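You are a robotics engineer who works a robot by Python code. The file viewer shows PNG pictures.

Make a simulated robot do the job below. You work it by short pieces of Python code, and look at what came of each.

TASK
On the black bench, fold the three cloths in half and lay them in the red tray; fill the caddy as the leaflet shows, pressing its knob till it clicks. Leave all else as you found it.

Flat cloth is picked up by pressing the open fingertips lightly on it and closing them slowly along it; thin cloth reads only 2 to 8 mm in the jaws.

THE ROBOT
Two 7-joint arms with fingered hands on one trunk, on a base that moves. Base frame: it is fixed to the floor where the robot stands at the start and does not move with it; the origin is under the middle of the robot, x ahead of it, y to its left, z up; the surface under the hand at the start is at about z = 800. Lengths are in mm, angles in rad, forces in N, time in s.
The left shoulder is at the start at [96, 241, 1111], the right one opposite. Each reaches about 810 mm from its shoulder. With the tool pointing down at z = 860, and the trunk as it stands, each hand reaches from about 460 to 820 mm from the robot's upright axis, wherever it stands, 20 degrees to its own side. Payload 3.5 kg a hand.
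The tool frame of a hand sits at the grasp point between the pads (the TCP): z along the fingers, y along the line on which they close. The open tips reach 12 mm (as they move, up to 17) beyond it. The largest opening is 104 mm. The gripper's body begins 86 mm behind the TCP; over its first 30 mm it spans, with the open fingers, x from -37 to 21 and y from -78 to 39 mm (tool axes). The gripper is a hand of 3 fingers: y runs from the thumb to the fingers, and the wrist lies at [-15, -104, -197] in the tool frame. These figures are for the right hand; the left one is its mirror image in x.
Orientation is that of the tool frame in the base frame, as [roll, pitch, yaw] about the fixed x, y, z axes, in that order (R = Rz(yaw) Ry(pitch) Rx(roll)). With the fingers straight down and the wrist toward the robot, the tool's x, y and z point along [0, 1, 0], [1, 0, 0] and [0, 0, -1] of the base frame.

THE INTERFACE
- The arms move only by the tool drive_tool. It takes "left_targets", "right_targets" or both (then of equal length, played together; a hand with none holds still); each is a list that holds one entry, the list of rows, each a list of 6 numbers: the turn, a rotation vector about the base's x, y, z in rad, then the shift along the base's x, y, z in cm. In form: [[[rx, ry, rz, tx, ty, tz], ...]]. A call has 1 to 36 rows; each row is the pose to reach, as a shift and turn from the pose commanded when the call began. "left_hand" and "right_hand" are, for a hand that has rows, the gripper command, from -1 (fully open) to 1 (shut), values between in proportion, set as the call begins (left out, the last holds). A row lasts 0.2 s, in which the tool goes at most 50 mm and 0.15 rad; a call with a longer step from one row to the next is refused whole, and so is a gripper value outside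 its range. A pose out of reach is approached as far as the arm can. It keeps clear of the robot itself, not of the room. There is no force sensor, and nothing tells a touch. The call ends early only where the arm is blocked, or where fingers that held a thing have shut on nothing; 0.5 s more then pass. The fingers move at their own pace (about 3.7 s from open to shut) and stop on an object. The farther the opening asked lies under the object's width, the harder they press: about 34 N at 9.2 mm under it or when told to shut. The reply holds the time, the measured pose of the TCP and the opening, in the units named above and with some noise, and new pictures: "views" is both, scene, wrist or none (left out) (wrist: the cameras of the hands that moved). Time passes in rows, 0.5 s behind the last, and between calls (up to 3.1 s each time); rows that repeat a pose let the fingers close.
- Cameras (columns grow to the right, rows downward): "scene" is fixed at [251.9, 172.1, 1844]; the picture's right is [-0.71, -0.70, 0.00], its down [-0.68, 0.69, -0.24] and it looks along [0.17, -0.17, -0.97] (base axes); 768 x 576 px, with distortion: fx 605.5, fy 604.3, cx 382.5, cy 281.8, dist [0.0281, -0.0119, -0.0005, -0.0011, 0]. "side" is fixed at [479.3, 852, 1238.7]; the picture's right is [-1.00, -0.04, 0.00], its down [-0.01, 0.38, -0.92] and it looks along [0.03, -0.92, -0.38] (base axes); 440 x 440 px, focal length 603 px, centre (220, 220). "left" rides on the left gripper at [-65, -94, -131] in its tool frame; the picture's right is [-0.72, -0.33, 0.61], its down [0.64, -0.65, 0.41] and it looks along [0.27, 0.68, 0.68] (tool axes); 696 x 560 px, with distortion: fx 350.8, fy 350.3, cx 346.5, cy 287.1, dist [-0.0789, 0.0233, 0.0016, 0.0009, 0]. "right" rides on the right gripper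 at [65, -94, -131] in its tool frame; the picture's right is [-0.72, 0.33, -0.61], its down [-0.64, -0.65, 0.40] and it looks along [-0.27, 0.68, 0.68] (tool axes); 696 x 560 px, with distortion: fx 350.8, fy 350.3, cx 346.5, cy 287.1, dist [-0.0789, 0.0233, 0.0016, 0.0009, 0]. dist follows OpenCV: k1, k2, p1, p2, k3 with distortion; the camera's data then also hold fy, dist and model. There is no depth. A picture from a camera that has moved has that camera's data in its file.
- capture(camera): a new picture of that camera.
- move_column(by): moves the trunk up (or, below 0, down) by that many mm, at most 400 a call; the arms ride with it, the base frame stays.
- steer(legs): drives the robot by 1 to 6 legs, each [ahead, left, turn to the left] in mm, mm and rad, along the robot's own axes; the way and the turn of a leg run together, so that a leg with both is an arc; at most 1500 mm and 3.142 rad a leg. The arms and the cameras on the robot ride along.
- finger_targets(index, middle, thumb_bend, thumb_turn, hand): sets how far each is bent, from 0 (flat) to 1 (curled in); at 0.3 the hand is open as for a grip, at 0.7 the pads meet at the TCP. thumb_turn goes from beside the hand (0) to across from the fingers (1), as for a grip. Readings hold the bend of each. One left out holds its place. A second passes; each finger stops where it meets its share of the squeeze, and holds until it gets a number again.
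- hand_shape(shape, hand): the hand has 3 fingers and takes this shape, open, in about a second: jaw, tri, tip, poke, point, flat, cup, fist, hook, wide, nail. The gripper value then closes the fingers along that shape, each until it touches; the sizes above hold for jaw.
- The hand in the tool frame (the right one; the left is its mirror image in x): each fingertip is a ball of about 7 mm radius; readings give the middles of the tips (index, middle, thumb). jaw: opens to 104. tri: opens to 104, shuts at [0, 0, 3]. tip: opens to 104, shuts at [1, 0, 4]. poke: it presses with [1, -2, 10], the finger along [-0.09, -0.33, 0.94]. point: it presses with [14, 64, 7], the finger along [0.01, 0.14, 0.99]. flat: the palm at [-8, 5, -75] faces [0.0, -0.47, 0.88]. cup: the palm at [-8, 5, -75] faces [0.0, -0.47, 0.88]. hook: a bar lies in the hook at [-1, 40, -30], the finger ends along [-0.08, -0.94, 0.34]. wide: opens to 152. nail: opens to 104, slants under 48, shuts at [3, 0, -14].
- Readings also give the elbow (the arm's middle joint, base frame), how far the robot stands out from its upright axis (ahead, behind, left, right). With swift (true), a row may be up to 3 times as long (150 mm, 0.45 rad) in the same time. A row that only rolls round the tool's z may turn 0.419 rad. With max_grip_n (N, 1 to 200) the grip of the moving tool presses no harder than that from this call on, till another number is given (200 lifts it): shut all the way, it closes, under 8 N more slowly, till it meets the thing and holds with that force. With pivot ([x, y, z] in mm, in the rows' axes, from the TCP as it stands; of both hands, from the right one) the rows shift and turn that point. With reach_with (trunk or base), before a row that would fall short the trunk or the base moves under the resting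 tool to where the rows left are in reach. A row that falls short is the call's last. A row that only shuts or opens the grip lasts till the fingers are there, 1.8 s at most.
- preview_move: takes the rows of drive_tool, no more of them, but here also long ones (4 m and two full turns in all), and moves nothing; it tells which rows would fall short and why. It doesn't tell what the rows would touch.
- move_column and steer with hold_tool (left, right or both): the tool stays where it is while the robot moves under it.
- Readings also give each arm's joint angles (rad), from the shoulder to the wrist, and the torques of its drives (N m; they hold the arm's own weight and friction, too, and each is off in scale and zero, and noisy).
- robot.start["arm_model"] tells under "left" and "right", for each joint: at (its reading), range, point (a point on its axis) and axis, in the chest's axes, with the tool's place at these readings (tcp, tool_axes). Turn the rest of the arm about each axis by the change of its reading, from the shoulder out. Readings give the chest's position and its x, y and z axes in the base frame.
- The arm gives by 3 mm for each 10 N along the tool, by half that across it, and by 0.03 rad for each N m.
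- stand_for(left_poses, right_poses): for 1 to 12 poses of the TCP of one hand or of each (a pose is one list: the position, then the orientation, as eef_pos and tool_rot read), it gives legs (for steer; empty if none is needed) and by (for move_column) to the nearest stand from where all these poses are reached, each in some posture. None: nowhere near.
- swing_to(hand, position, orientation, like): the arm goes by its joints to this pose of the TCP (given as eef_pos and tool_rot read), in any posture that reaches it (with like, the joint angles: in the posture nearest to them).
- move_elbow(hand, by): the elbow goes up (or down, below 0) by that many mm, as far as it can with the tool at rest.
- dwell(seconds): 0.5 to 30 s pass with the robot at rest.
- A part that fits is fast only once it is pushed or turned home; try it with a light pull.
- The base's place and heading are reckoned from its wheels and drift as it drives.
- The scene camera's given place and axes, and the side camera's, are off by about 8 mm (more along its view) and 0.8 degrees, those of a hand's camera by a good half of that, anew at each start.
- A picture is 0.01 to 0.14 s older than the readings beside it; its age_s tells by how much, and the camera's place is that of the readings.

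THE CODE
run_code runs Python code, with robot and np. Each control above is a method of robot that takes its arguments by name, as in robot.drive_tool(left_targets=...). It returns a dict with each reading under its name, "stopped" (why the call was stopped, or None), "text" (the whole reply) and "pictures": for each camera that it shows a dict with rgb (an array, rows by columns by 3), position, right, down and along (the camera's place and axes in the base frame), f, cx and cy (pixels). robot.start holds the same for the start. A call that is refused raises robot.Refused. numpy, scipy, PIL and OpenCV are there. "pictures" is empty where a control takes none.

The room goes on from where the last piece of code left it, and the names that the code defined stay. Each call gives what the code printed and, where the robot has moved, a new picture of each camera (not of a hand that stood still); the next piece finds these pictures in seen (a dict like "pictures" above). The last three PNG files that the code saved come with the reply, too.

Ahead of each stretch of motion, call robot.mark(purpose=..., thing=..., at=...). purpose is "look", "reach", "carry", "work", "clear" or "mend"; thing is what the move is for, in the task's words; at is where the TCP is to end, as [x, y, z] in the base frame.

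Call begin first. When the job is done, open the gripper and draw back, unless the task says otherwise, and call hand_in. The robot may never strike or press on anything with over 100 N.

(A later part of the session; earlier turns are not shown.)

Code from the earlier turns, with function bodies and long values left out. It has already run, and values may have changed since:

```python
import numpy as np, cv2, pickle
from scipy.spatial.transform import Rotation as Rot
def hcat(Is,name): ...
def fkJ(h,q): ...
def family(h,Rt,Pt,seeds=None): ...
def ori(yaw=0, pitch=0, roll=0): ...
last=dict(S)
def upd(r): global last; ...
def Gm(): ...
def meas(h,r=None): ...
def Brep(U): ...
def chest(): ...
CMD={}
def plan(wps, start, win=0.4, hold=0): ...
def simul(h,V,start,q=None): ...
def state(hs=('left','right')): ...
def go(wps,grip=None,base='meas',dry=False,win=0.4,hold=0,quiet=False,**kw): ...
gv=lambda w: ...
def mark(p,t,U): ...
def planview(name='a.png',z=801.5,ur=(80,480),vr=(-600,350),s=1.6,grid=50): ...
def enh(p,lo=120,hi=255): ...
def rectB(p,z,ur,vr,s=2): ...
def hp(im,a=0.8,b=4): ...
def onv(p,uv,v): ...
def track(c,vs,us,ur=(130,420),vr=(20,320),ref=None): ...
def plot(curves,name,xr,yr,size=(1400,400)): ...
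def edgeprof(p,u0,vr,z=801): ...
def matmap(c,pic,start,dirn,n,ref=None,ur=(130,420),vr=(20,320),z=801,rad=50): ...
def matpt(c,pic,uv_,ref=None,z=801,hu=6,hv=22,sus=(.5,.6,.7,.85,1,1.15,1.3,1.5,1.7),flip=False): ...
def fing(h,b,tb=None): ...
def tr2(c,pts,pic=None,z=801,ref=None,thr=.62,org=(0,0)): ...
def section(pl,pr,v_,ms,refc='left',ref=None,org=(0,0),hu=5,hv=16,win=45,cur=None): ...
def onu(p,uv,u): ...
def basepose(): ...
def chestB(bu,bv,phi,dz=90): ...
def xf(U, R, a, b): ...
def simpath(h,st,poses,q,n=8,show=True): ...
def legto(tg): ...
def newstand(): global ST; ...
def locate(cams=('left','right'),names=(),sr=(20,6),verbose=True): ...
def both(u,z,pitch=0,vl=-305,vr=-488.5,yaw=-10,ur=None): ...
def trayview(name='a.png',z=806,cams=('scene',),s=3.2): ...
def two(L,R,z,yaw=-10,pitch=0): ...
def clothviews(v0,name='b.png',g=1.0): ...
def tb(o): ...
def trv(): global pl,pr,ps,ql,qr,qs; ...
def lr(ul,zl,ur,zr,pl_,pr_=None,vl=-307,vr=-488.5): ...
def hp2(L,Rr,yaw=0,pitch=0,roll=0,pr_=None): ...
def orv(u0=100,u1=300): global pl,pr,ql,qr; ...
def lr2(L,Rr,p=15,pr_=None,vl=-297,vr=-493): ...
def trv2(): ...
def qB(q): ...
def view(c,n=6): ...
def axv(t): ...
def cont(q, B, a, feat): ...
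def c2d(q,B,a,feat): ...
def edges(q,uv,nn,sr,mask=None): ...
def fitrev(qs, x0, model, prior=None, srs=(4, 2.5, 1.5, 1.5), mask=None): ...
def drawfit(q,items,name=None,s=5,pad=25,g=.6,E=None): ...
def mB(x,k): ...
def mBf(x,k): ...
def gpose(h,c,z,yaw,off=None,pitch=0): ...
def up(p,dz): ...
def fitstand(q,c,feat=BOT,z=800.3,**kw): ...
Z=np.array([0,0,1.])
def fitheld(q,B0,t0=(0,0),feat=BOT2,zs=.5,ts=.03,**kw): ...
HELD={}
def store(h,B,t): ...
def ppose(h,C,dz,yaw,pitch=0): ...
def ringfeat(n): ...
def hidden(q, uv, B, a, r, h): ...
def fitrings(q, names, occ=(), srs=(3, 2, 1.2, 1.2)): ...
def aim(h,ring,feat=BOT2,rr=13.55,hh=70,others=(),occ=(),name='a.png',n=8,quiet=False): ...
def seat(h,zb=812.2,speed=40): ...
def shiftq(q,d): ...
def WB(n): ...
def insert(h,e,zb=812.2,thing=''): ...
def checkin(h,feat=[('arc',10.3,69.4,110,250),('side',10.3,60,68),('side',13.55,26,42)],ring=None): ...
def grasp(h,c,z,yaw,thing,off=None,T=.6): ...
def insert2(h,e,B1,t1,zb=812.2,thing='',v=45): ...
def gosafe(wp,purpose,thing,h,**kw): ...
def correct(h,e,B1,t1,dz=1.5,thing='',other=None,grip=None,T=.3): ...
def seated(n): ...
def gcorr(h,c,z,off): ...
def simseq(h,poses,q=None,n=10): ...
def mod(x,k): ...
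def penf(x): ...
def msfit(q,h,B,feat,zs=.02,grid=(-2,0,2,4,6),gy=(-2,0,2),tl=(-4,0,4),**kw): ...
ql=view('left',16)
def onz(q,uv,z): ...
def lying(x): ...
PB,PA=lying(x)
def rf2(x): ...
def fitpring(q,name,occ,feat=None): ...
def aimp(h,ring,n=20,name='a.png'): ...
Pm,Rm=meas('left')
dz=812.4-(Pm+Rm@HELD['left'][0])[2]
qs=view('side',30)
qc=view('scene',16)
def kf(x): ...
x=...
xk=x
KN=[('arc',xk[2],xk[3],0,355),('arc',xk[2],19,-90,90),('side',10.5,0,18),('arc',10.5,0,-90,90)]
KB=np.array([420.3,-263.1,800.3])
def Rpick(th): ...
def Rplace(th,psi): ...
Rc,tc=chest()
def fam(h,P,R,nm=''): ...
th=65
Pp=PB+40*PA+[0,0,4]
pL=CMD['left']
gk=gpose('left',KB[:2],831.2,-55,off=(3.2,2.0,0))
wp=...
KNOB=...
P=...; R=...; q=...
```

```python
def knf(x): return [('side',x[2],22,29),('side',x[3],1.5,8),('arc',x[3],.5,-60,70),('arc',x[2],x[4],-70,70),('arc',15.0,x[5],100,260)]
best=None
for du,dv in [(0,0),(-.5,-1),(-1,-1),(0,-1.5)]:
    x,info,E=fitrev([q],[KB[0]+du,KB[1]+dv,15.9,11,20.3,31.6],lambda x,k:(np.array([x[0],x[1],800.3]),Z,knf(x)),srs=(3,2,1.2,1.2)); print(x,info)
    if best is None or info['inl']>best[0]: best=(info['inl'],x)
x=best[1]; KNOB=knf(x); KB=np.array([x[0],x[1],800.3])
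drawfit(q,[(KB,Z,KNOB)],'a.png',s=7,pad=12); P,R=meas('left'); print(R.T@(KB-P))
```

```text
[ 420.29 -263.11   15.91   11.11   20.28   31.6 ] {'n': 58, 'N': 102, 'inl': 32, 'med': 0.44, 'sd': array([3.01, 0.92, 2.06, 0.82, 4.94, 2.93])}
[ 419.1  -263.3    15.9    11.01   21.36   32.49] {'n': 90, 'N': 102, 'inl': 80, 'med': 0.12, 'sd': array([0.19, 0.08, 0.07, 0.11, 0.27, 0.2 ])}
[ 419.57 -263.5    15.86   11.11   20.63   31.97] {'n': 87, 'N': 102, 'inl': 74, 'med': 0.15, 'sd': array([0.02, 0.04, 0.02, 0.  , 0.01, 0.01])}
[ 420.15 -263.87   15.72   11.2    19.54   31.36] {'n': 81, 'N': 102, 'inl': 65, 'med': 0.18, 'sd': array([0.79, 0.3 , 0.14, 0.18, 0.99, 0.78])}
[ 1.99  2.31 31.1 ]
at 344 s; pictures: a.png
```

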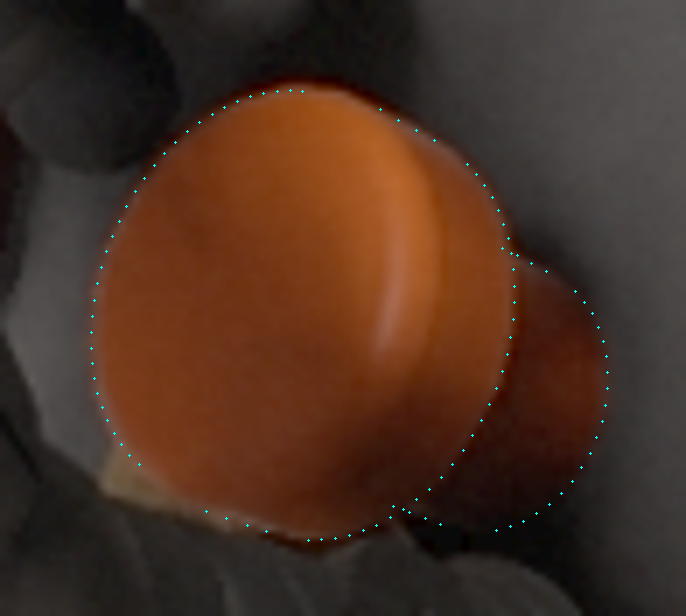

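```python
mark('reach','knob',CMD['left'][0])
go([({'left':gcorr('left',KB,831.2,(2.8,2.3,0))},15,.9)],grip={'left':gv(18)},base='cmd',win=.2,max_grip_n=28)
q=view('left',16); Bk,tk,ik_=msfit(q,'left',KB,KNOB,grid=(-1,1,3),gy=(-1.5,1),tl=(0,)); store('left',Bk,tk)
drawfit(q,[(Bk,axv(tk),KNOB)],'b.png',s=6,pad=40)
```

```text
t 346.2
left P[ 415.6 -262.8  831.1] ypr[-54.9   0.   -0.1] w22.9 elbow[ 327.  104. 1073.] q[ 1.25 -0.11 -1.62  1.28  0.73 -0.93  0.72] tq[13.3 -4.2  7.   2.4 -0.2  0.5  0.1] err[-0.3  0.9  0.1]
   tips [[-5.9, 19.5, 4.1], [12.1, 19.3, 2.9], [0.5, -18.3, 2.8]] [0.61, 0.61, 0.61, 1.0]
67 [ 419.23 -262.77  800.3 ] [ 0.3 -0.4] 0.11
67 [ 419.23 -262.79  800.3 ] [ 0.3 -0.3] 0.12
66 [ 419.23 -262.77  800.3 ] [ 0.3 -0.4] 0.11
66 [ 419.22 -262.76  800.3 ] [ 0.4 -0.4] 0.1
left base in tool [ 3.   2.  30.8] axis [0.2 0.5] grip pt [3.1 2.3 0. ]
at 346 s; pictures: scene, left, side, b.png
```

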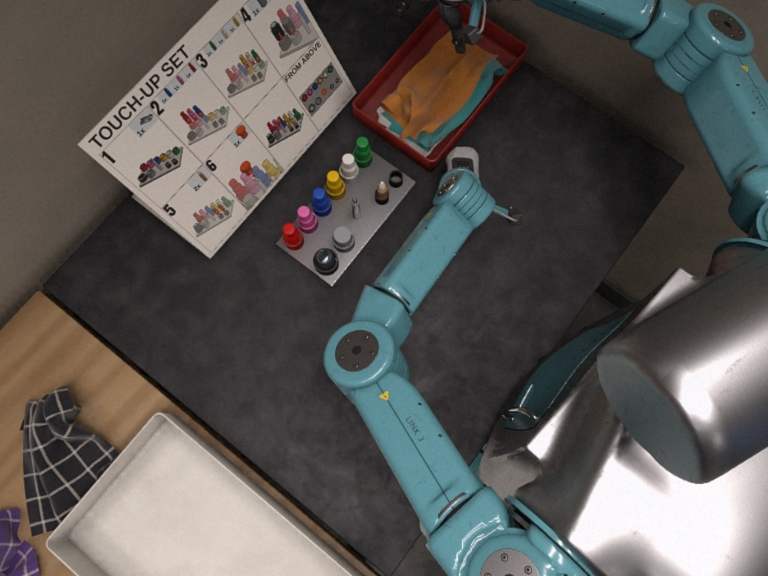

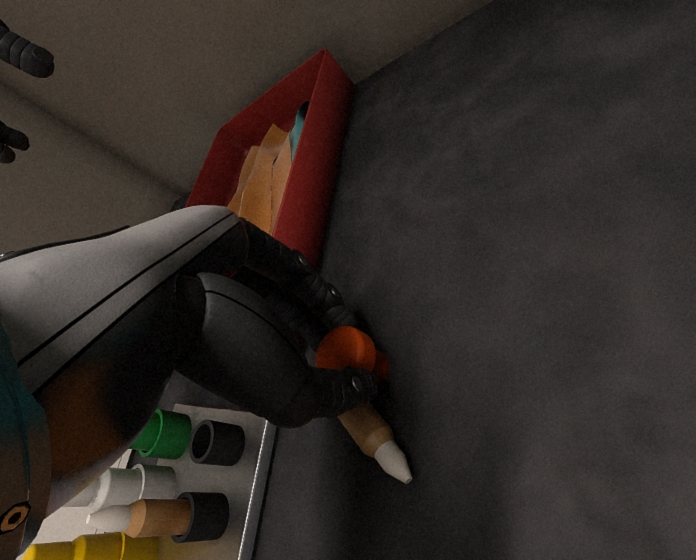

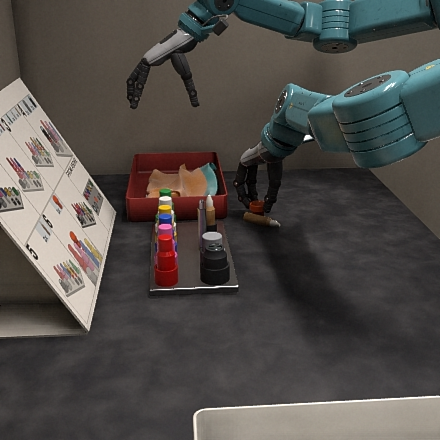

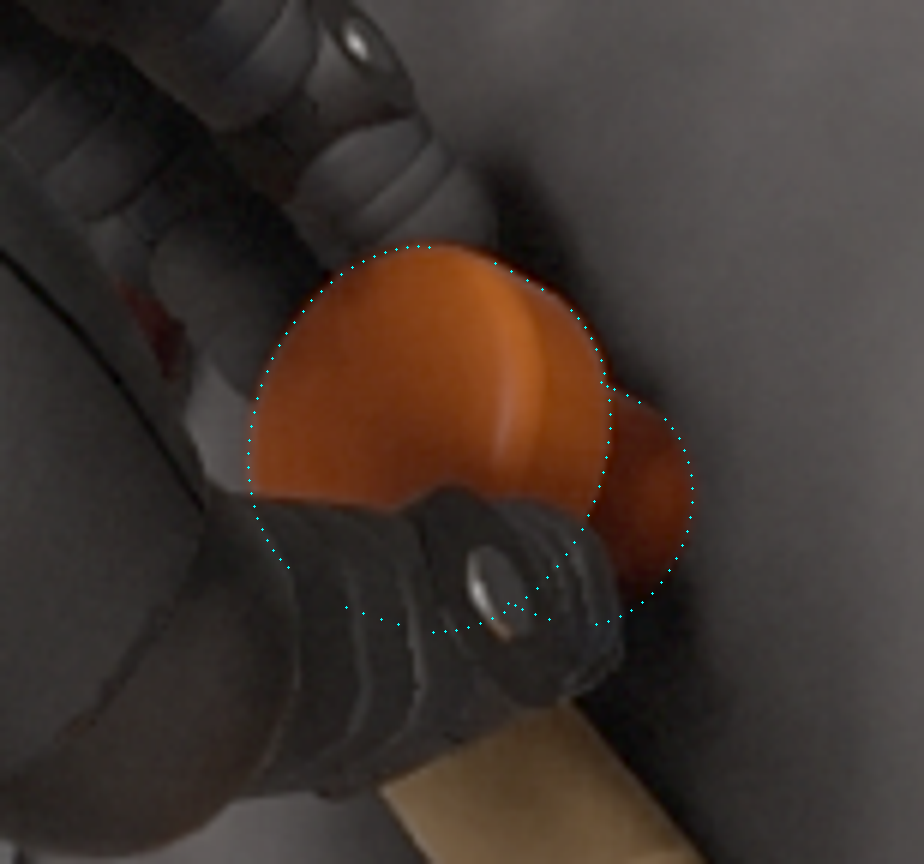

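```python
pL=CMD['left']; pR=CMD['right']
wait=(np.array([582,-50,942.]),ori(-45))
wp=[({'left':up(pL,30),'right':pR},90),
   ({'left':(pL[0]+[10,15,95],pL[1])},170),
   ({'left':(np.array([470,-195,948.]),ori(-50))},190),
   ({'left':wait},190)]
V,_=plan(wp,{h:CMD[h] for h in CMD}); print([np.round(pL[0]+a[3:]).astype(int).tolist() for a in V['left']])
if gosafe(wp,'carry','knob','left',grip={'right':gv(36)}):
    ql=view('left',16); qs=view('side',20); qc=view('scene',16)
    LPf=[('side',8.94,2,47),('side',6.0,56.5,61),('arc',6.0,55.6,-70,70),('arc',8.94,0,-70,70)]
    for qq in ([qc],[qs,qc]):
        x,info,E=fitrev(qq,[PB[0],PB[1],np.arctan2(PA[1],PA[0])],lambda x,k:(*lying(x),LPf),srs=(5,3,1.5,1.5)); print(x,np.degrees(x[2]),info)
    b,a=lying(x); hcat([drawfit(qs,[(b,a,LPf)],None,s=12,pad=10),drawfit(qc,[(b,a,LPf)],None,s=10,pad=12)],'a.png')
```

```text
[[416, -264, 835], [416, -264, 848], [418, -261, 870], [422, -255, 898], [432, -241, 923], [450, -219, 938], [472, -191, 945], [495, -163, 947], [517, -135, 945], [539, -106, 944], [561, -77, 943], [576, -57, 942], [582, -50, 942]]
left ik err 0.0 min elbow v 104
right ik err 0.0 min elbow v -497
t 349.7
left P[581.9 -48.9 941.7] ypr[-45.1   0.2  -0.2] w23.2 elbow[ 354.  262. 1135.] q[ 1.44  0.42 -1.38  1.4   1.13 -0.99  0.31] tq[16.7 -1.2  7.8  1.6 -0.1  0.6  0.2] err[-0.1  1.1 -0.3]
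   tips [[-6.7, 17.9, 4.0], [12.1, 19.3, 2.9], [-0.6, -19.0, 2.9]] [0.62, 0.61, 0.61, 1.0]
right P[ 590.  -385.8 1000. ] ypr[0.  0.1 0.2] w35.9 elbow[ 232. -498. 1128.] q[ 1.31  0.75 -0.96  1.44  0.95 -1.27  0.47] tq[13.5  1.9  5.   1.3 -0.1  0.3  0.2] err[-0.  -0.8  0. ]
   tips [[6.7, 25.2, 4.0], [-10.7, 25.2, 3.5], [-0.4, -26.0, 1.9]] [0.56, 0.56, 0.56, 1.0]
[ 445.43 -255.22    2.47] 141.58744039961047 {'n': 98, 'N': 98, 'inl': 76, 'med': 0.24, 'sd': array([0.21, 0.26, 0.01])}
[ 445.37 -254.89    2.48] 141.81817144329062 {'n': 192, 'N': 196, 'inl': 151, 'med': 0.18, 'sd': array([0.14, 0.17, 0.  ])}
at 350 s; pictures: scene, right, left, side, a.png
```

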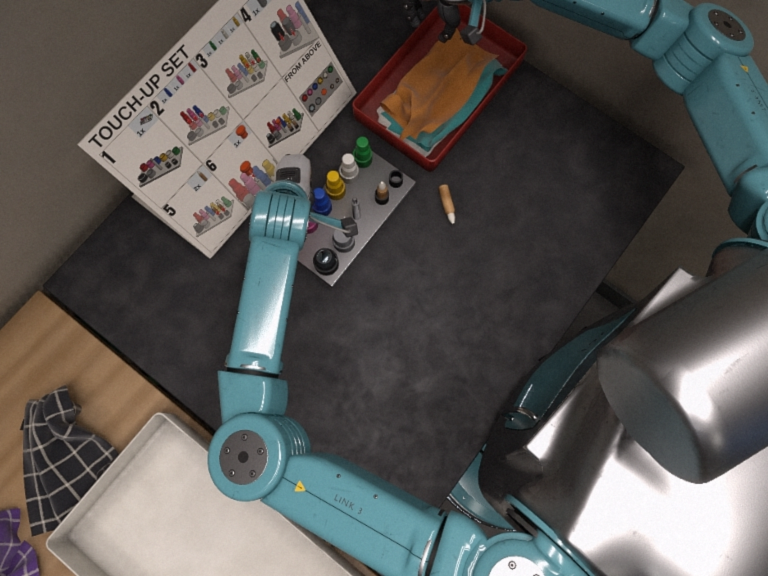

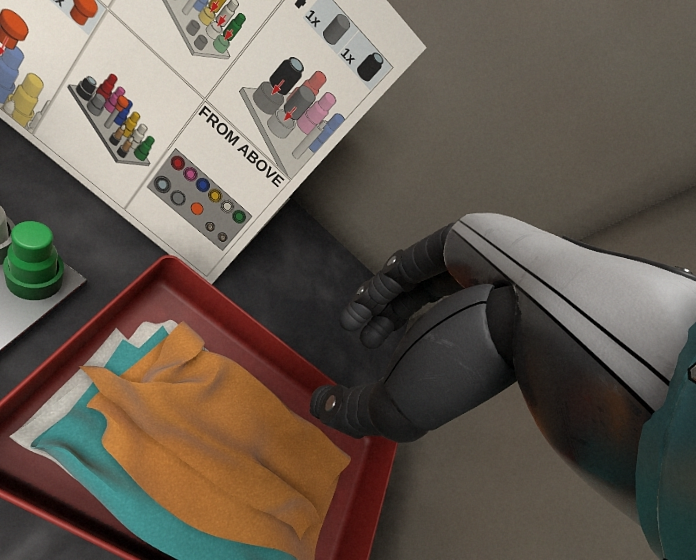

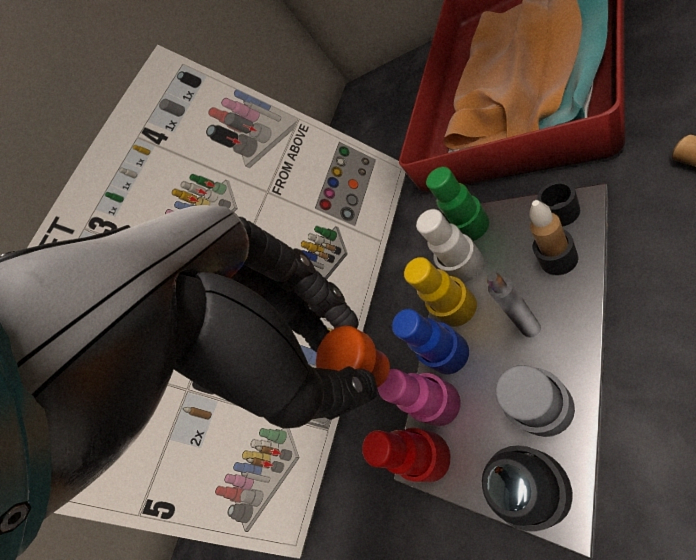

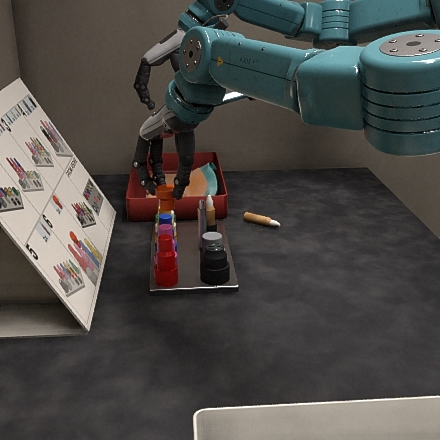

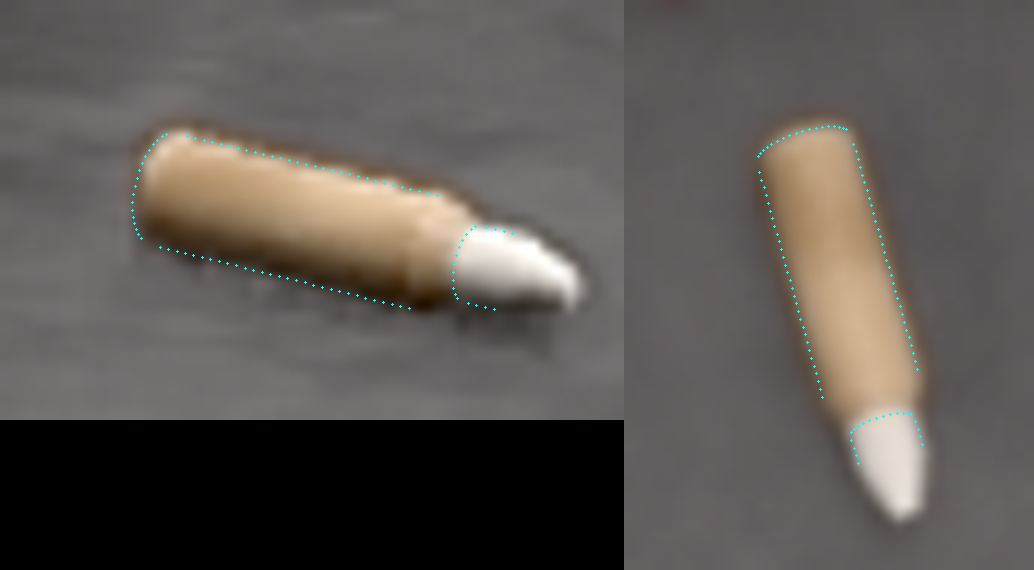

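```python
PB,PA=lying(x); th=65; Rp=Rpick(th); Rc,tc=chest()
Pp=PB+40.8*PA-2.0*Rp[:,1]; Pp[2]=814.3; print(Pp)
Pre=Pp+[0,0,55]
F=family('right',Rc.T@Rp,Rc.T@(Pre-tc))
els=np.array([(fkJ('right',q)[2]@Rc.T+tc)[3] for q in F])
k=np.argmin(np.abs(els[:,1]+440)+1000*(els[:,2]>1050)); qpre=F[k]; print(np.round(els[k]),qpre)
q0=np.array(last['right_joint angles'])
for s in np.linspace(0,1,11):
    qq=q0+(qpre-q0)*s; R,P,pts=fkJ('right',qq)[:3]; pts=pts@Rc.T+tc; P=Rc@P+tc; R=Rc@R
    print('%.1f'%s,'tcp',np.round(P),'cam',np.round(P+R@[65,-94,-131]),'el',np.round(pts[3]),'wr',np.round(pts[5]))
for psi in (-20,-35,-50):
    print('psi',psi); simseq('right',[(Pp,Rp),(Pp+[0,0,60],Rp),(np.array([500,-215,910.]),Rplace(th,psi)),(np.array([519,-210,865.]),Rplace(th,psi)),(np.array([490,-265,915.]),Rplace(th,psi))],q=qpre.copy(),n=20)
```

```text
[ 412.07 -231.24  814.3 ]
[  93. -433.  946.] [ 0.34  0.52 -0.54  2.23  0.38 -1.33 -0.33]
0.0 tcp [ 590. -386. 1000.] cam [ 496. -321. 1131.] el [ 232. -497. 1128.] wr [ 485. -401. 1197.]
0.1 tcp [ 576. -362.  972.] cam [ 475. -302. 1100.] el [ 228. -492. 1106.] wr [ 475. -378. 1171.]
0.2 tcp [ 560. -340.  948.] cam [ 452. -285. 1073.] el [ 222. -487. 1084.] wr [ 462. -357. 1148.]
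0.3 tcp [ 543. -319.  927.] cam [ 429. -271. 1049.] el [ 213. -481. 1062.] wr [ 446. -339. 1127.]
0.4 tcp [ 525. -299.  909.] cam [ 404. -260. 1028.] el [ 202. -475. 1042.] wr [ 427. -322. 1109.]
0.5 tcp [ 506. -281.  895.] cam [ 380. -251. 1010.] el [ 189. -468. 1022.] wr [ 407. -308. 1093.]
0.6 tcp [ 487. -266.  884.] cam [ 356. -244.  995.] el [ 173. -462. 1003.] wr [ 386. -296. 1081.]
0.7 tcp [ 468. -253.  876.] cam [ 332. -239.  983.] el [ 156. -455.  986.] wr [ 363. -287. 1071.]
0.8 tcp [ 449. -243.  871.] cam [ 309. -236.  973.] el [ 137. -448.  970.] wr [ 340. -279. 1063.]
0.9 tcp [ 430. -236.  869.] cam [ 286. -234.  966.] el [ 116. -441.  957.] wr [ 316. -274. 1058.]
1.0 tcp [ 412. -231.  869.] cam [ 264. -234.  961.] el [  93. -433.  946.] wr [ 293. -270. 1054.]
psi -20
   [ 412. -231.  814.] elbow [  71. -429.  938.] wrist [ 293. -270.  999.] min v -433 err 0.0 q [ 0.25  0.52 -0.57  2.11  0.32 -1.15 -0.36]
   [ 412. -231.  874.] elbow [  96. -433.  946.] wrist [ 293. -270. 1059.] min v -433 err 0.0 q [ 0.35  0.52 -0.54  2.24  0.39 -1.35 -0.33]
   [ 500. -215.  910.] elbow [  74. -300.  904.] wrist [ 339. -353.  980.] min v -431 err 0.0 q [ 0.2   0.01  0.11  1.87  0.83 -1.01  0.48]
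   [ 519. -210.  865.] elbow [  84. -298.  906.] wrist [ 358. -348.  935.] min v -300 err 0.0 q [ 0.23  0.    0.09  1.67  0.9  -0.89  0.33]
   [ 490. -265.  915.] elbow [  69. -333.  907.] wrist [ 329. -403.  985.] min v -333 err 0.0 q [ 0.19  0.11  0.2   1.87  0.97 -1.06  0.45]
psi -35
   [ 412. -231.  814.] elbow [  71. -429.  938.] wrist [ 293. -270.  999.] min v -433 err 0.0 q [ 0.25  0.52 -0.57  2.11  0.32 -1.15 -0.36]
   [ 412. -231.  874.] elbow [  96. -433.  946.] wrist [ 293. -270. 1059.] min v -433 err 0.0 q [ 0.35  0.52 -0.54  2.24  0.39 -1.35 -0.33]
   [ 500. -215.  910.] elbow [  48. -235.  906.] wrist [ 308. -307.  980.] min v -430 err 0.0 q [ 0.09 -0.2   0.12  2.    0.48 -0.9   0.61]
   [ 519. -210.  865.] elbow [  55. -243.  905.] wrist [ 327. -302.  935.] min v -243 err 0.0 q [ 0.12 -0.17  0.1   1.81  0.56 -0.74  0.53]
   [ 490. -265.  915.] elbow [  44. -275.  901.] wrist [ 298. -357.  985.] min v -275 err 0.0 q [ 0.09 -0.07  0.2   2.03  0.63 -0.94  0.62]
psi -50
   [ 412. -231.  814.] elbow [  71. -429.  938.] wrist [ 293. -270.  999.] min v -433 err 0.0 q [ 0.25  0.52 -0.57  2.11  0.32 -1.15 -0.36]
   [ 412. -231.  874.] elbow [  96. -433.  946.] wrist [ 293. -270. 1059.] min v -433 err 0.0 q [ 0.35  0.52 -0.54  2.24  0.39 -1.35 -0.33]
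   [ 500. -215.  910.] elbow [  29. -173.  923.] wrist [ 291. -254.  980.] min v -429 err 0.0 q [ 0.   -0.4   0.07  2.06  0.09 -0.73  0.79]
   [ 519. -210.  865.] elbow [  38. -185.  919.] wrist [ 310. -249.  935.] min v -185 err 0.0 q [ 0.04 -0.36  0.08  1.86  0.13 -0.56  0.78]
   [ 490. -265.  915.] elbow [  27. -215.  909.] wrist [ 281. -304.  985.] min v -215 err 0.0 q [ 0.01 -0.26  0.15  2.11  0.23 -0.8   0.81]
at 350 s; pictures: none, as the robot has not moved
```

```python
Pre=Pp+[0,0,80]
F=family('right',Rc.T@Rp,Rc.T@(Pre-tc))
els=np.array([(fkJ('right',q)[2]@Rc.T+tc)[3] for q in F])
k=np.argmin(np.abs(els[:,1]+445)+1000*(els[:,2]>1060)); qpre=F[k]; print(np.round(els[k]),qpre)
print([np.round(Rc@fkJ('right',q0+(qpre-q0)*s)[1]+tc).astype(int).tolist() for s in np.linspace(0,1,8)])
Gr,gt=Gm(); eul=Rot.from_matrix(Gr.T@Rp).as_euler('xyz'); print(Brep(Pre),eul)
mark('mend','fallen pen',Pre)
r=upd(robot.swing_to(hand='right',position=np.round(Brep(Pre),2).tolist(),orientation=[float(a) for a in eul],like=[float(a) for a in qpre]))
print(r['stopped'],r['time_s']); CMD['right']=(Pre.copy(),Rp.copy()); state(['right'])
P,R=meas('right'); print('rot err deg',np.degrees(Rot.from_matrix(R@Rp.T).as_rotvec()))
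qr=view('right',12)
x,info,E=fitrev([qr],[PB[0],PB[1],np.arctan2(PA[1],PA[0])],lambda x,k:(*lying(x),LPf[:3]+[('arc',8.94,49.5,-70,70)]),srs=(5,3,1.5,1.5)); print(x,np.degrees(x[2]),info)
drawfit(qr,[(*lying(x),LPf)],'a.png',s=6,pad=40)
```

```text
[ 111. -446.  958.] [ 0.42  0.56 -0.57  2.28  0.44 -1.4  -0.26]
[[590, -386, 1000], [569, -353, 966], [545, -323, 939], [519, -296, 918], [492, -273, 903], [465, -254, 895], [438, -240, 892], [412, -231, 894]]
[ 432.79 -191.01  894.3 ] [3.14 0.44 2.57]
None 351.9
right P[ 411.6 -231.3  894.6] ypr[51.5  0.2 25.2] w35.9 elbow[ 111. -448.  960.] q[ 0.43  0.57 -0.58  2.28  0.43 -1.39 -0.25] tq[ 6.7  1.8  3.3  3.6 -0.   0.4  0.1] err[-0.5 -0.   0.3]
   tips [[6.7, 25.2, 4.0], [-10.7, 25.2, 3.5], [-0.4, -26.0, 1.9]] [0.56, 0.56, 0.56, 1.0]
rot err deg [ 0.02 -0.28 -0.32]
[ 445.9  -254.67    2.47] 141.4543108803701 {'n': 95, 'N': 98, 'inl': 91, 'med': 0.15, 'sd': array([0.06, 0.07, 0.  ])}
at 352 s; pictures: scene, right, side, a.png
```

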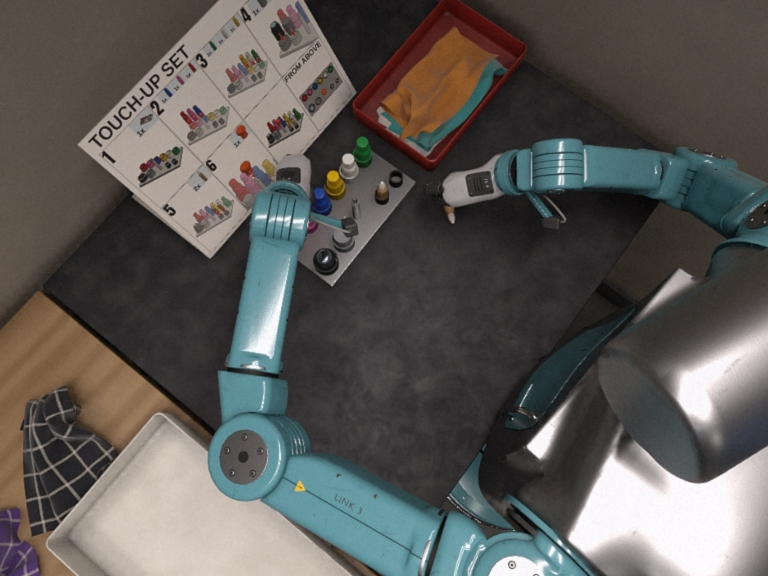

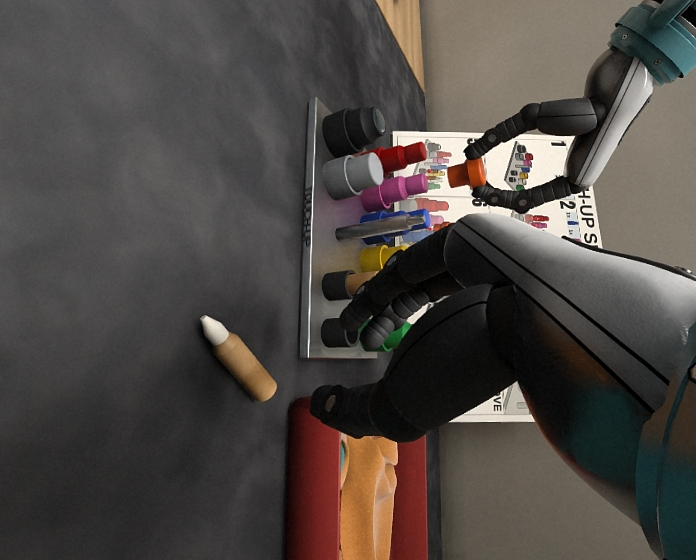

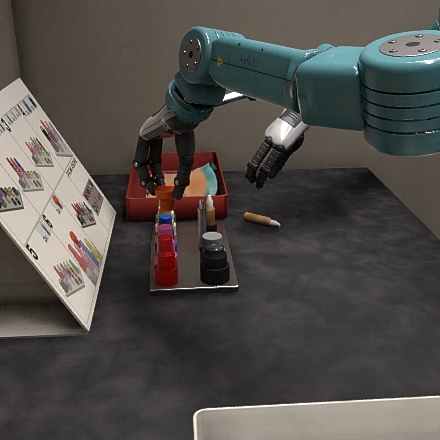

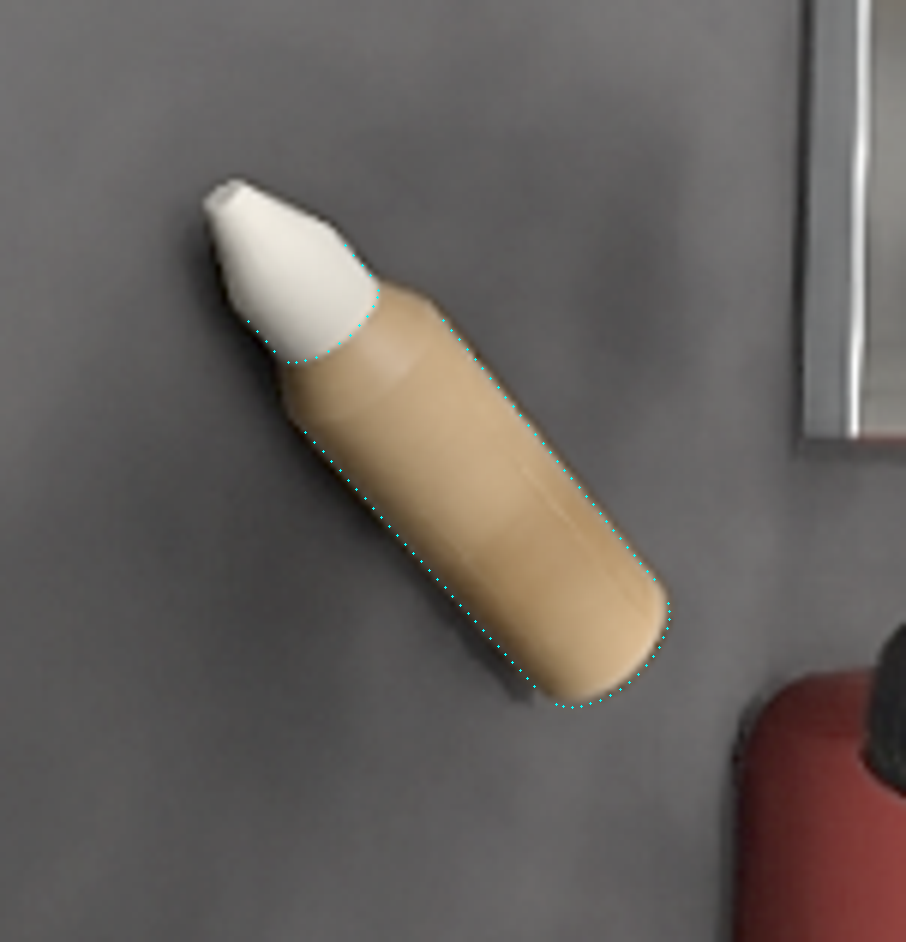

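```python
PB,PA=lying(x); Rp=Rpick(th)
Pp=PB+40.3*PA-1.8*Rp[:,1]; Pp[2]=814.3
wp=[({'right':(Pp+[0,0,16],Rp)},110),({'right':(Pp,Rp)},35)]
if gosafe(wp,'mend','fallen pen','right'):
    qr=view('right',12); qs=view('side',16)
    x,info,E=fitrev([qr],[PB[0],PB[1],np.arctan2(PA[1],PA[0])],lambda x,k:(*lying(x),LPf[:3]+[('arc',8.94,49.5,-70,70)]),srs=(3,2,1.5,1.5)); print(x,np.degrees(x[2]),info)
    P,R=meas('right'); print('tips',np.round(np.array(last['right_fingertips'] if 'right_fingertips' in last else [[6.7,25.2,4],[-10.7,25.2,3.5],[-.4,-26,1.9]])@R.T+P,1))
    hcat([drawfit(qr,[(*lying(x),LPf)],None,s=5,pad=45),drawfit(qs,[(*lying(x),LPf)],None,s=9,pad=18)],'a.png')
```

```text
right ik err 0.0 min elbow v -448
t 354.0
right P[ 413.6 -230.8  815. ] ypr[51.5  0.3 25.2] w35.7 elbow[  80. -442.  948.] q[ 0.3   0.57 -0.64  2.11  0.31 -1.12 -0.29] tq[ 4.8  2.8  2.9  4.3 -0.   0.1  0.2] err[0.4 0.2 0.7]
   tips [[5.5, 23.9, 3.9], [-10.7, 25.2, 3.5], [-0.4, -26.0, 1.9]] [0.57, 0.56, 0.56, 1.0]
[ 445.71 -254.37    2.47] 141.69017297528015 {'n': 73, 'N': 98, 'inl': 71, 'med': 0.11, 'sd': array([0.07, 0.1 , 0.  ])}
tips [[ 425.9 -210.   809.2]
 [ 438.  -218.   816.5]
 [ 398.4 -251.9  813.3]]
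at 354 s; pictures: scene, right, side, a.png
```

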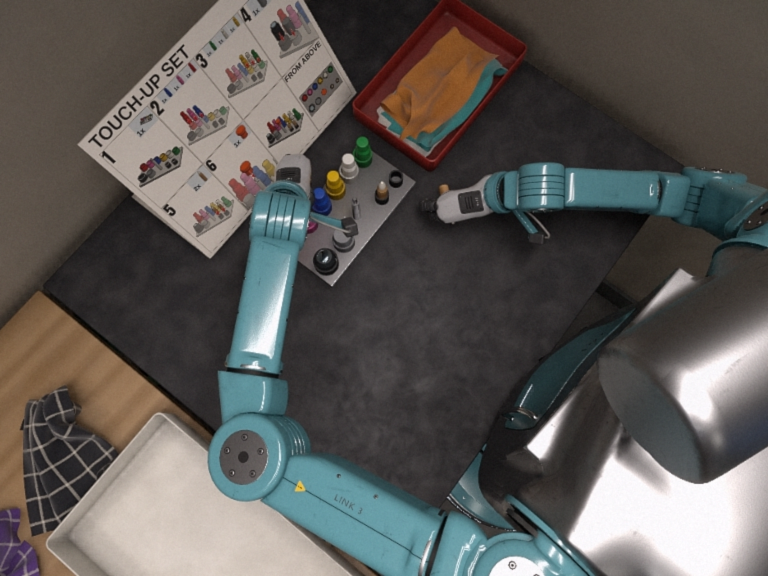

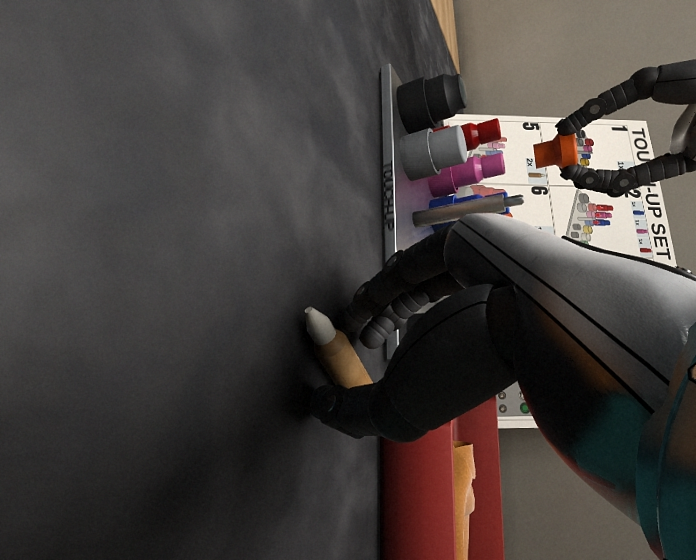

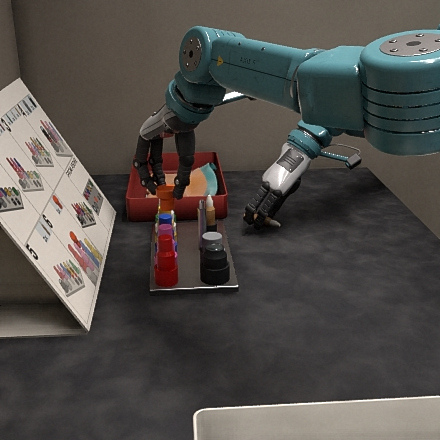

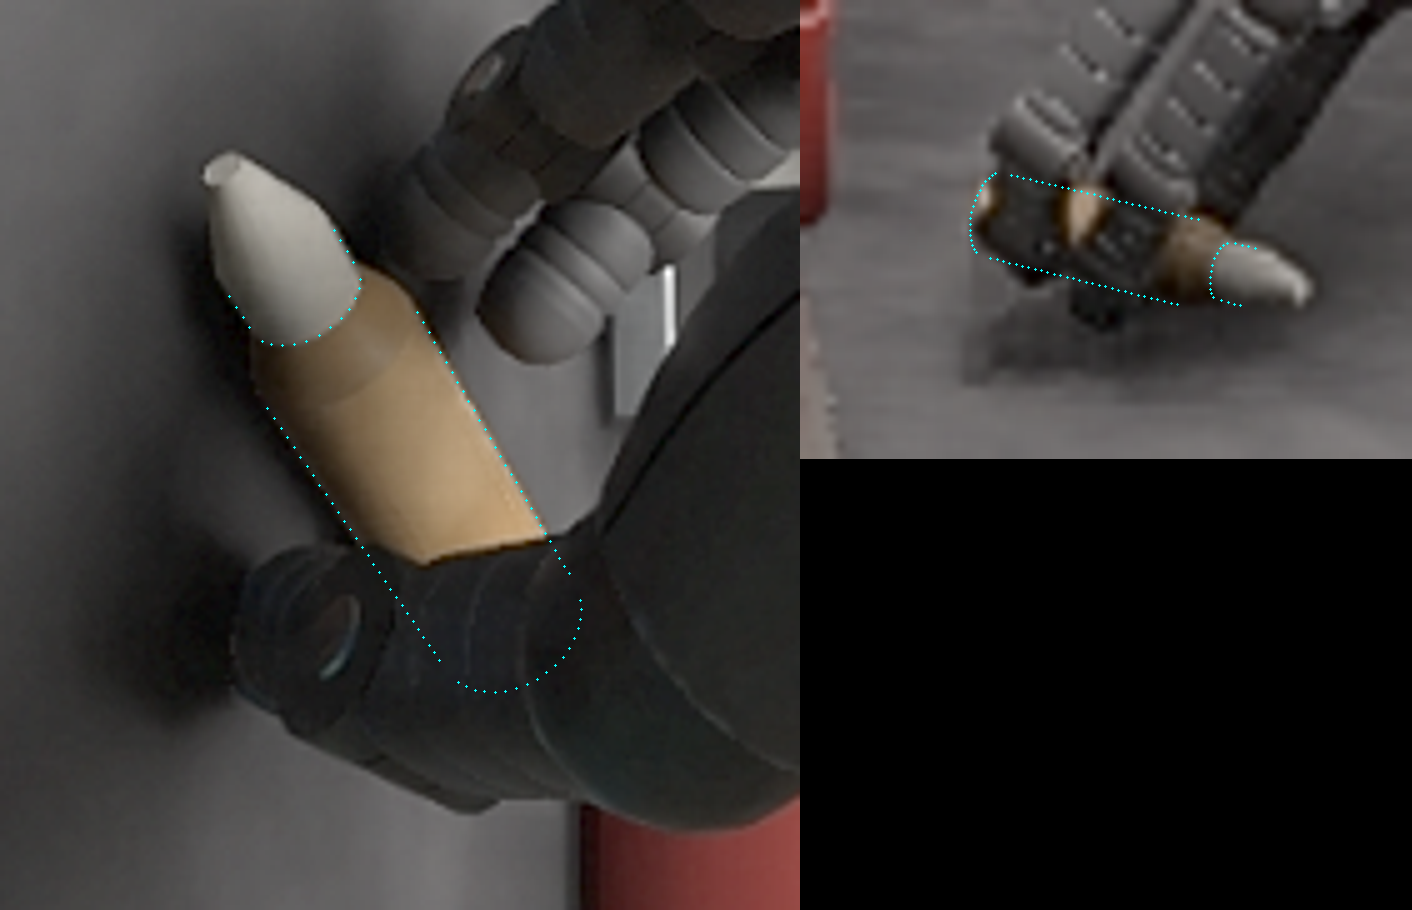

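```python
PB,PA=lying(x)
P,R=CMD['right']; mark('mend','fallen pen',P)
go([({'right':(P+[0,0,.2],R)},10,1.0)],grip={'right':gv(8)},base='cmd',win=.2,max_grip_n=16)
qr=view('right',12); qs=view('side',16)
PF=[('side',8.94,22,47),('side',6.0,56.5,61),('arc',6.0,55.6,-70,70),('arc',8.94,49.5,-70,70),('arc',2.3,73.3,0,355)]
def pen5(x,B0,a0):
    e1=np.cross(a0,[0.3,0.5,0.8]); e1/=np.linalg.norm(e1); e2=np.cross(a0,e1); a=a0+x[3]*e1+x[4]*e2; a/=np.linalg.norm(a)
    return B0+a0*40+x[:3]-a*40,a
def fitpen(qs_,B0,a0,feats,pr=(3,3,3,.1,.1),srs=(4,2.5,1.5,1.2),mask=None):
    x,info,E=fitrev(qs_,np.zeros(5),lambda x,k:(*pen5(x,B0,a0),feats[k]),prior=lambda y:y/np.array(pr)*.3,srs=srs,mask=mask); return (*pen5(x,B0,a0),info)
Bp,ap,info=fitpen([qr],PB,PA,[PF],pr=(3,3,.5,.1,.1)); print(Bp,ap,info,PB,PA)
hcat([drawfit(qr,[(Bp,ap,PF)],None,s=6,pad=45),drawfit(qs,[(Bp,ap,LPf)],None,s=9,pad=18)],'a.png')
```

```text
t 355.9
right P[ 413.8 -230.8  815.2] ypr[51.5  0.2 25.2] w14.4 elbow[  80. -442.  948.] q[ 0.3   0.57 -0.64  2.11  0.31 -1.12 -0.29] tq[ 4.5  2.6  2.6  3.4  0.1 -0.3  0.2] err[0.6 0.2 0.7]
   tips [[6.3, 13.4, 3.9], [-11.3, 12.0, 3.4], [-0.2, -12.8, 1.8]] [0.65, 0.66, 0.65, 1.0]
[ 445.46 -254.81  811.03] [-0.77  0.64 -0.04] {'n': 67, 'N': 81, 'inl': 60, 'med': 0.2, 'sd': array([0.67, 0.29, 0.31, 0.03, 0.01])} [ 445.71 -254.37  809.25] [-0.78  0.62  0.  ]
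at 356 s; pictures: scene, right, side, a.png
```

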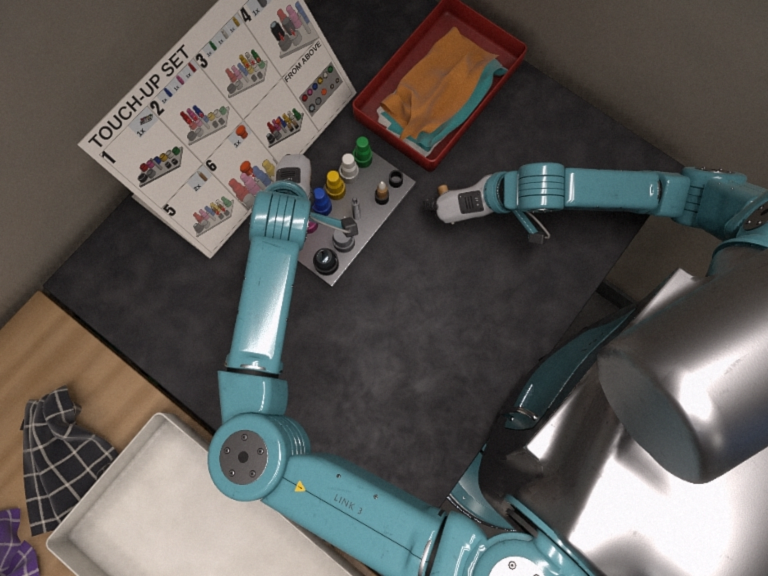

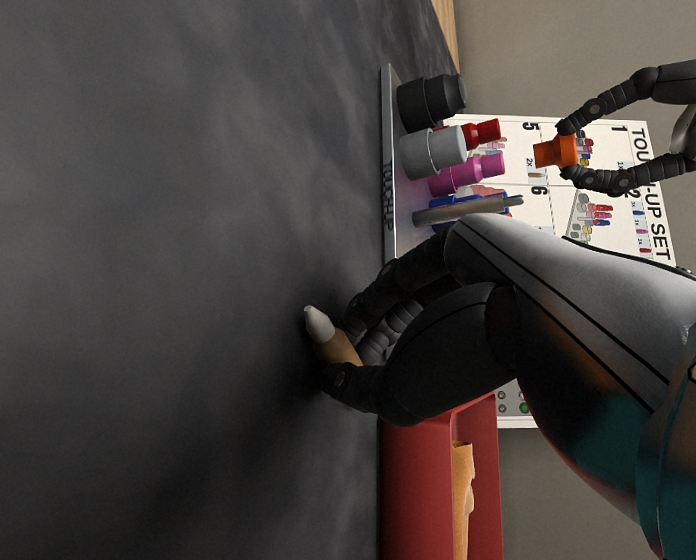

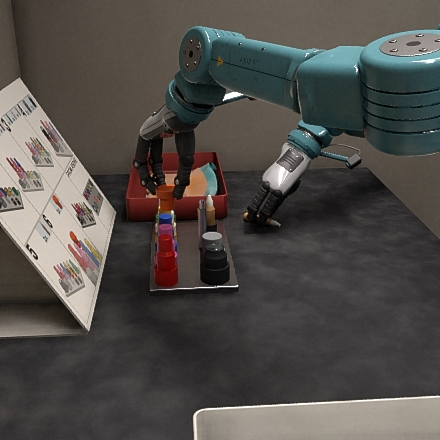

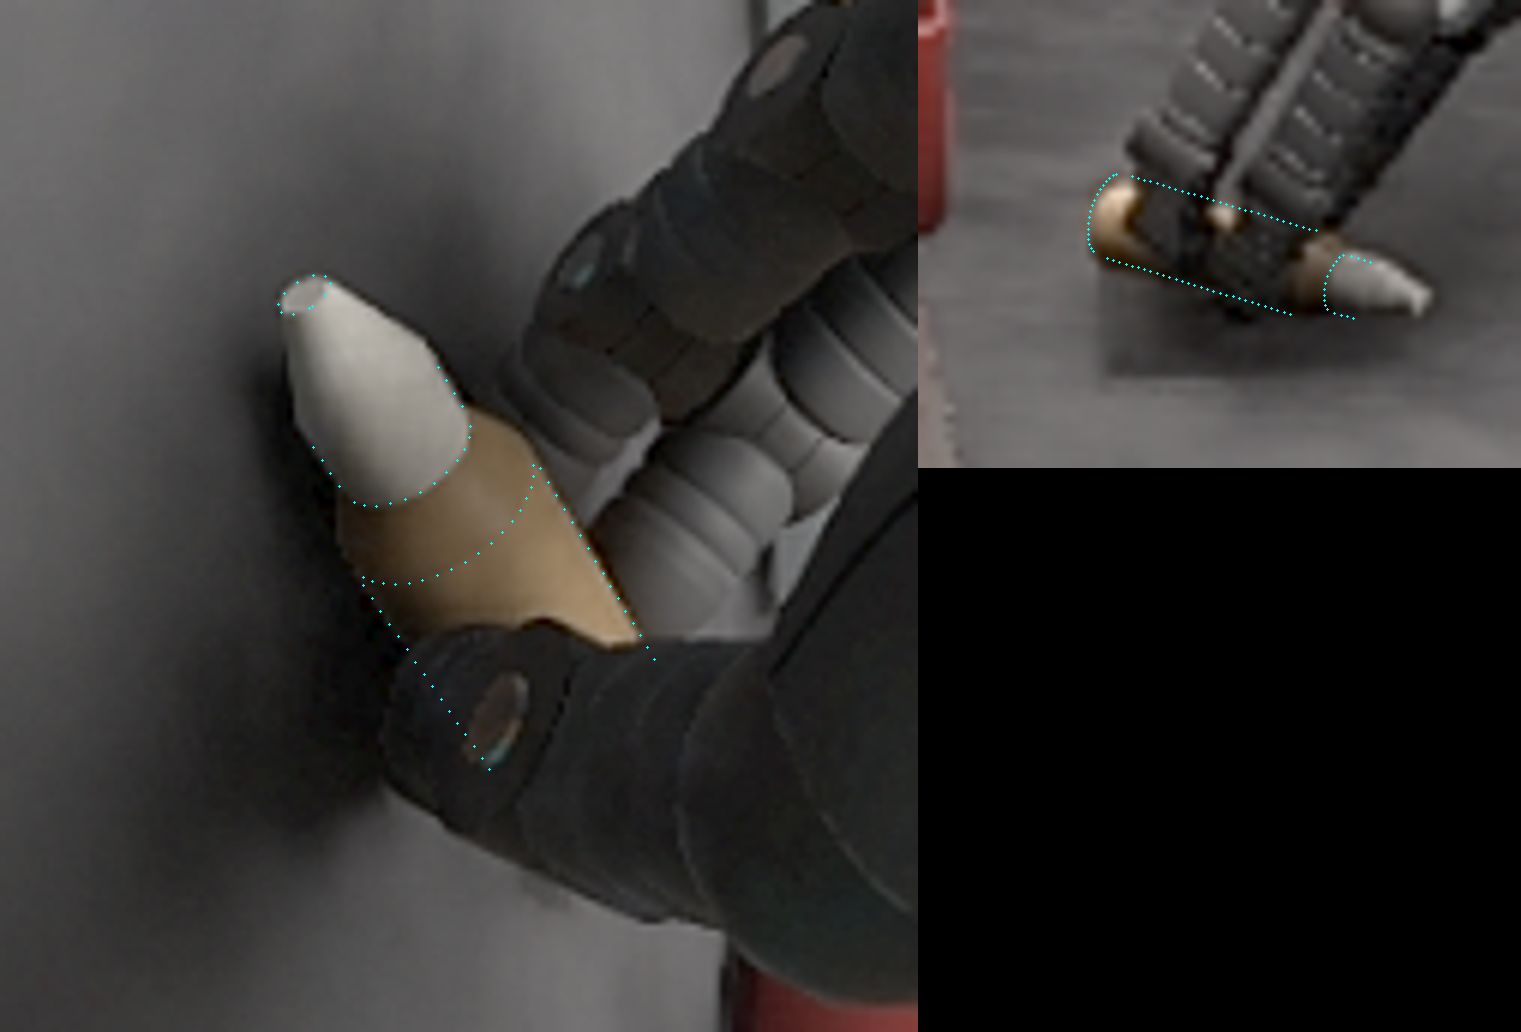

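```python
def storeA(h,B,a):
    P,R=meas(h); HELD[h]=(R.T@(B-P),R.T@a); print(h,'base in tool',np.round(HELD[h][0],1),'axis',np.round(HELD[h][1],3))
a_=(ap*[1,1,.3]); a_/=np.linalg.norm(a_); storeA('right',Bp+ap*40-a_*40,a_)
HS=[((6,13,4),7),((-11,13,4),7),((6,27,-12),8),((-11,27,-12),8),((6,42,-33),10),((-13,42,-33),10),((7,41,-55),11),((-14,41,-55),11),((8,36,-78),13),((-15,36,-78),13),((0,-14,2),7.5),((0,-25,-14),9),((0,-32,-35),11),((-2,-35,-55),14),((-3,-36,-75),16),((-6,-10,-100),28),((-12,-65,-150),45),((65,-94,-131),24),((-15,-104,-197),62)]
def hpts(h,P,R,held=None,op=0):
    m=np.array([1,1,1.]) if h=='right' else np.array([-1,1,1.])
    L=[(P+R@((np.array(p)+[0,np.sign(p[1])*op*max(0,1+p[2]/100),0])*m),r) for p,r in HS]
    if held is not None: L+=[(P+R@(held[0]+held[1]*s),r) for s,r in ((9,9),(25,9),(45,9),(60,6),(71,3))]
    return L
def dcyl(p,c,r,zt): return np.hypot(max(0,np.hypot(*(p[:2]-c))-r),max(0,p[2]-zt))
def dbox(p,u0,u1,v0,v1,zt): return np.linalg.norm([max(u0-p[0],0,p[0]-u1),max(v0-p[1],0,p[1]-v1),max(0,p[2]-zt)])
OBS={'tray':lambda p:dbox(p,479,665,-557,-262,851),'plate':lambda p:dbox(p,488,620,-235,20,812),'pen2':lambda p:min(dcyl(p,np.array([518.5,-166.4]),9.8,864),dcyl(p,np.array([518.5,-166.4]),7,887)),'post':lambda p:dcyl(p,np.array([532.5,-111.4]),7,898.4),'bench':lambda p:p[2]-800.3,'ring':lambda p:dcyl(p,np.array([519,-208.2]),12.8,836.1)}
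for n in ('green','white','yellow'): OBS[n]=(lambda c:lambda p:min(dcyl(p,c,11.5,882),dcyl(p,c,14.5,863)))(WB('r_'+n)[:2])
def clear(h,wp,held=None,op=0,skip=()):
    V,_=plan(wp,{h:CMD[h]}); V=np.vstack([np.zeros(6),V[h]]); out={}
    for i in range(len(V)-1):
        for s in np.linspace(0,1,4):
            v=V[i]*(1-s)+V[i+1]*s; R=Rot.from_rotvec(v[:3]).as_matrix()@CMD[h][1]; P=CMD[h][0]+v[3:]
            for j,(p,r) in enumerate(hpts(h,P,R,held,op)):
                for n,f_ in OBS.items():
                    d=f_(p)-r
                    if n not in out or d<out[n][0]: out[n]=(round(d,1),i,j)
    print(len(V)-1,'rows',out)
def pposeR(h,C,dz,R):
    Bt,at=HELD[h]; a=R@at; w=np.cross(a,Z); R=Rot.from_rotvec(w/(np.linalg.norm(w)+1e-12)*np.arcsin(np.linalg.norm(w))).as_matrix()@R
    return np.array(C,float)+[0,0,dz]-R@Bt,R
pr=pposeR('right',WB('r_p2'),7,Rplace(th,-25)); print(pr[0])
pR=CMD['right']; rv=Rot.from_matrix(pr[1]@pR[1].T).as_rotvec(); print(np.degrees(np.linalg.norm(rv)))
Rf=lambda s:Rot.from_rotvec(rv*s).as_matrix()@pR[1]
wp=[({'right':up(pR,25)},70),
    ({'right':(pR[0]+[8,0,65],Rf(.15))},150),
    ({'right':(np.array([470,-218,905.]),Rf(.65))},150),
    ({'right':(pr[0]+[-3,0,14],pr[1])},150),
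    ({'right':pr},40)]
clear('right',wp,HELD['right']); go(wp,base='cmd',dry=True)
```

```text
right base in tool [-33.7   0.9  21.7] axis [ 0.91  0.02 -0.41]
[ 514.88 -212.63  882.73]
112.10018312224359
22 rows {'tray': (np.float64(24.6), 21, 5), 'plate': (np.float64(31.1), 21, 19), 'pen2': (np.float64(23.0), 20, 19), 'post': (np.float64(81.7), 21, 19), 'bench': (np.float64(-0.6), 0, 21), 'ring': (np.float64(7.0), 21, 19), 'green': (np.float64(45.9), 21, 2), 'white': (np.float64(61.4), 21, 0), 'yellow': (np.float64(87.6), 21, 19)}
rows 22 every row is in reach
right 
right max ik err 0.0 elbow [[81, -443, 948], [90, -441, 949], [78, -407, 929], [67, -351, 910], [66, -306, 903], [66, -306, 903]] q [ 0.17  0.04  0.03  1.79  0.8  -0.79  0.51]
at 356 s; pictures: scene, side
```

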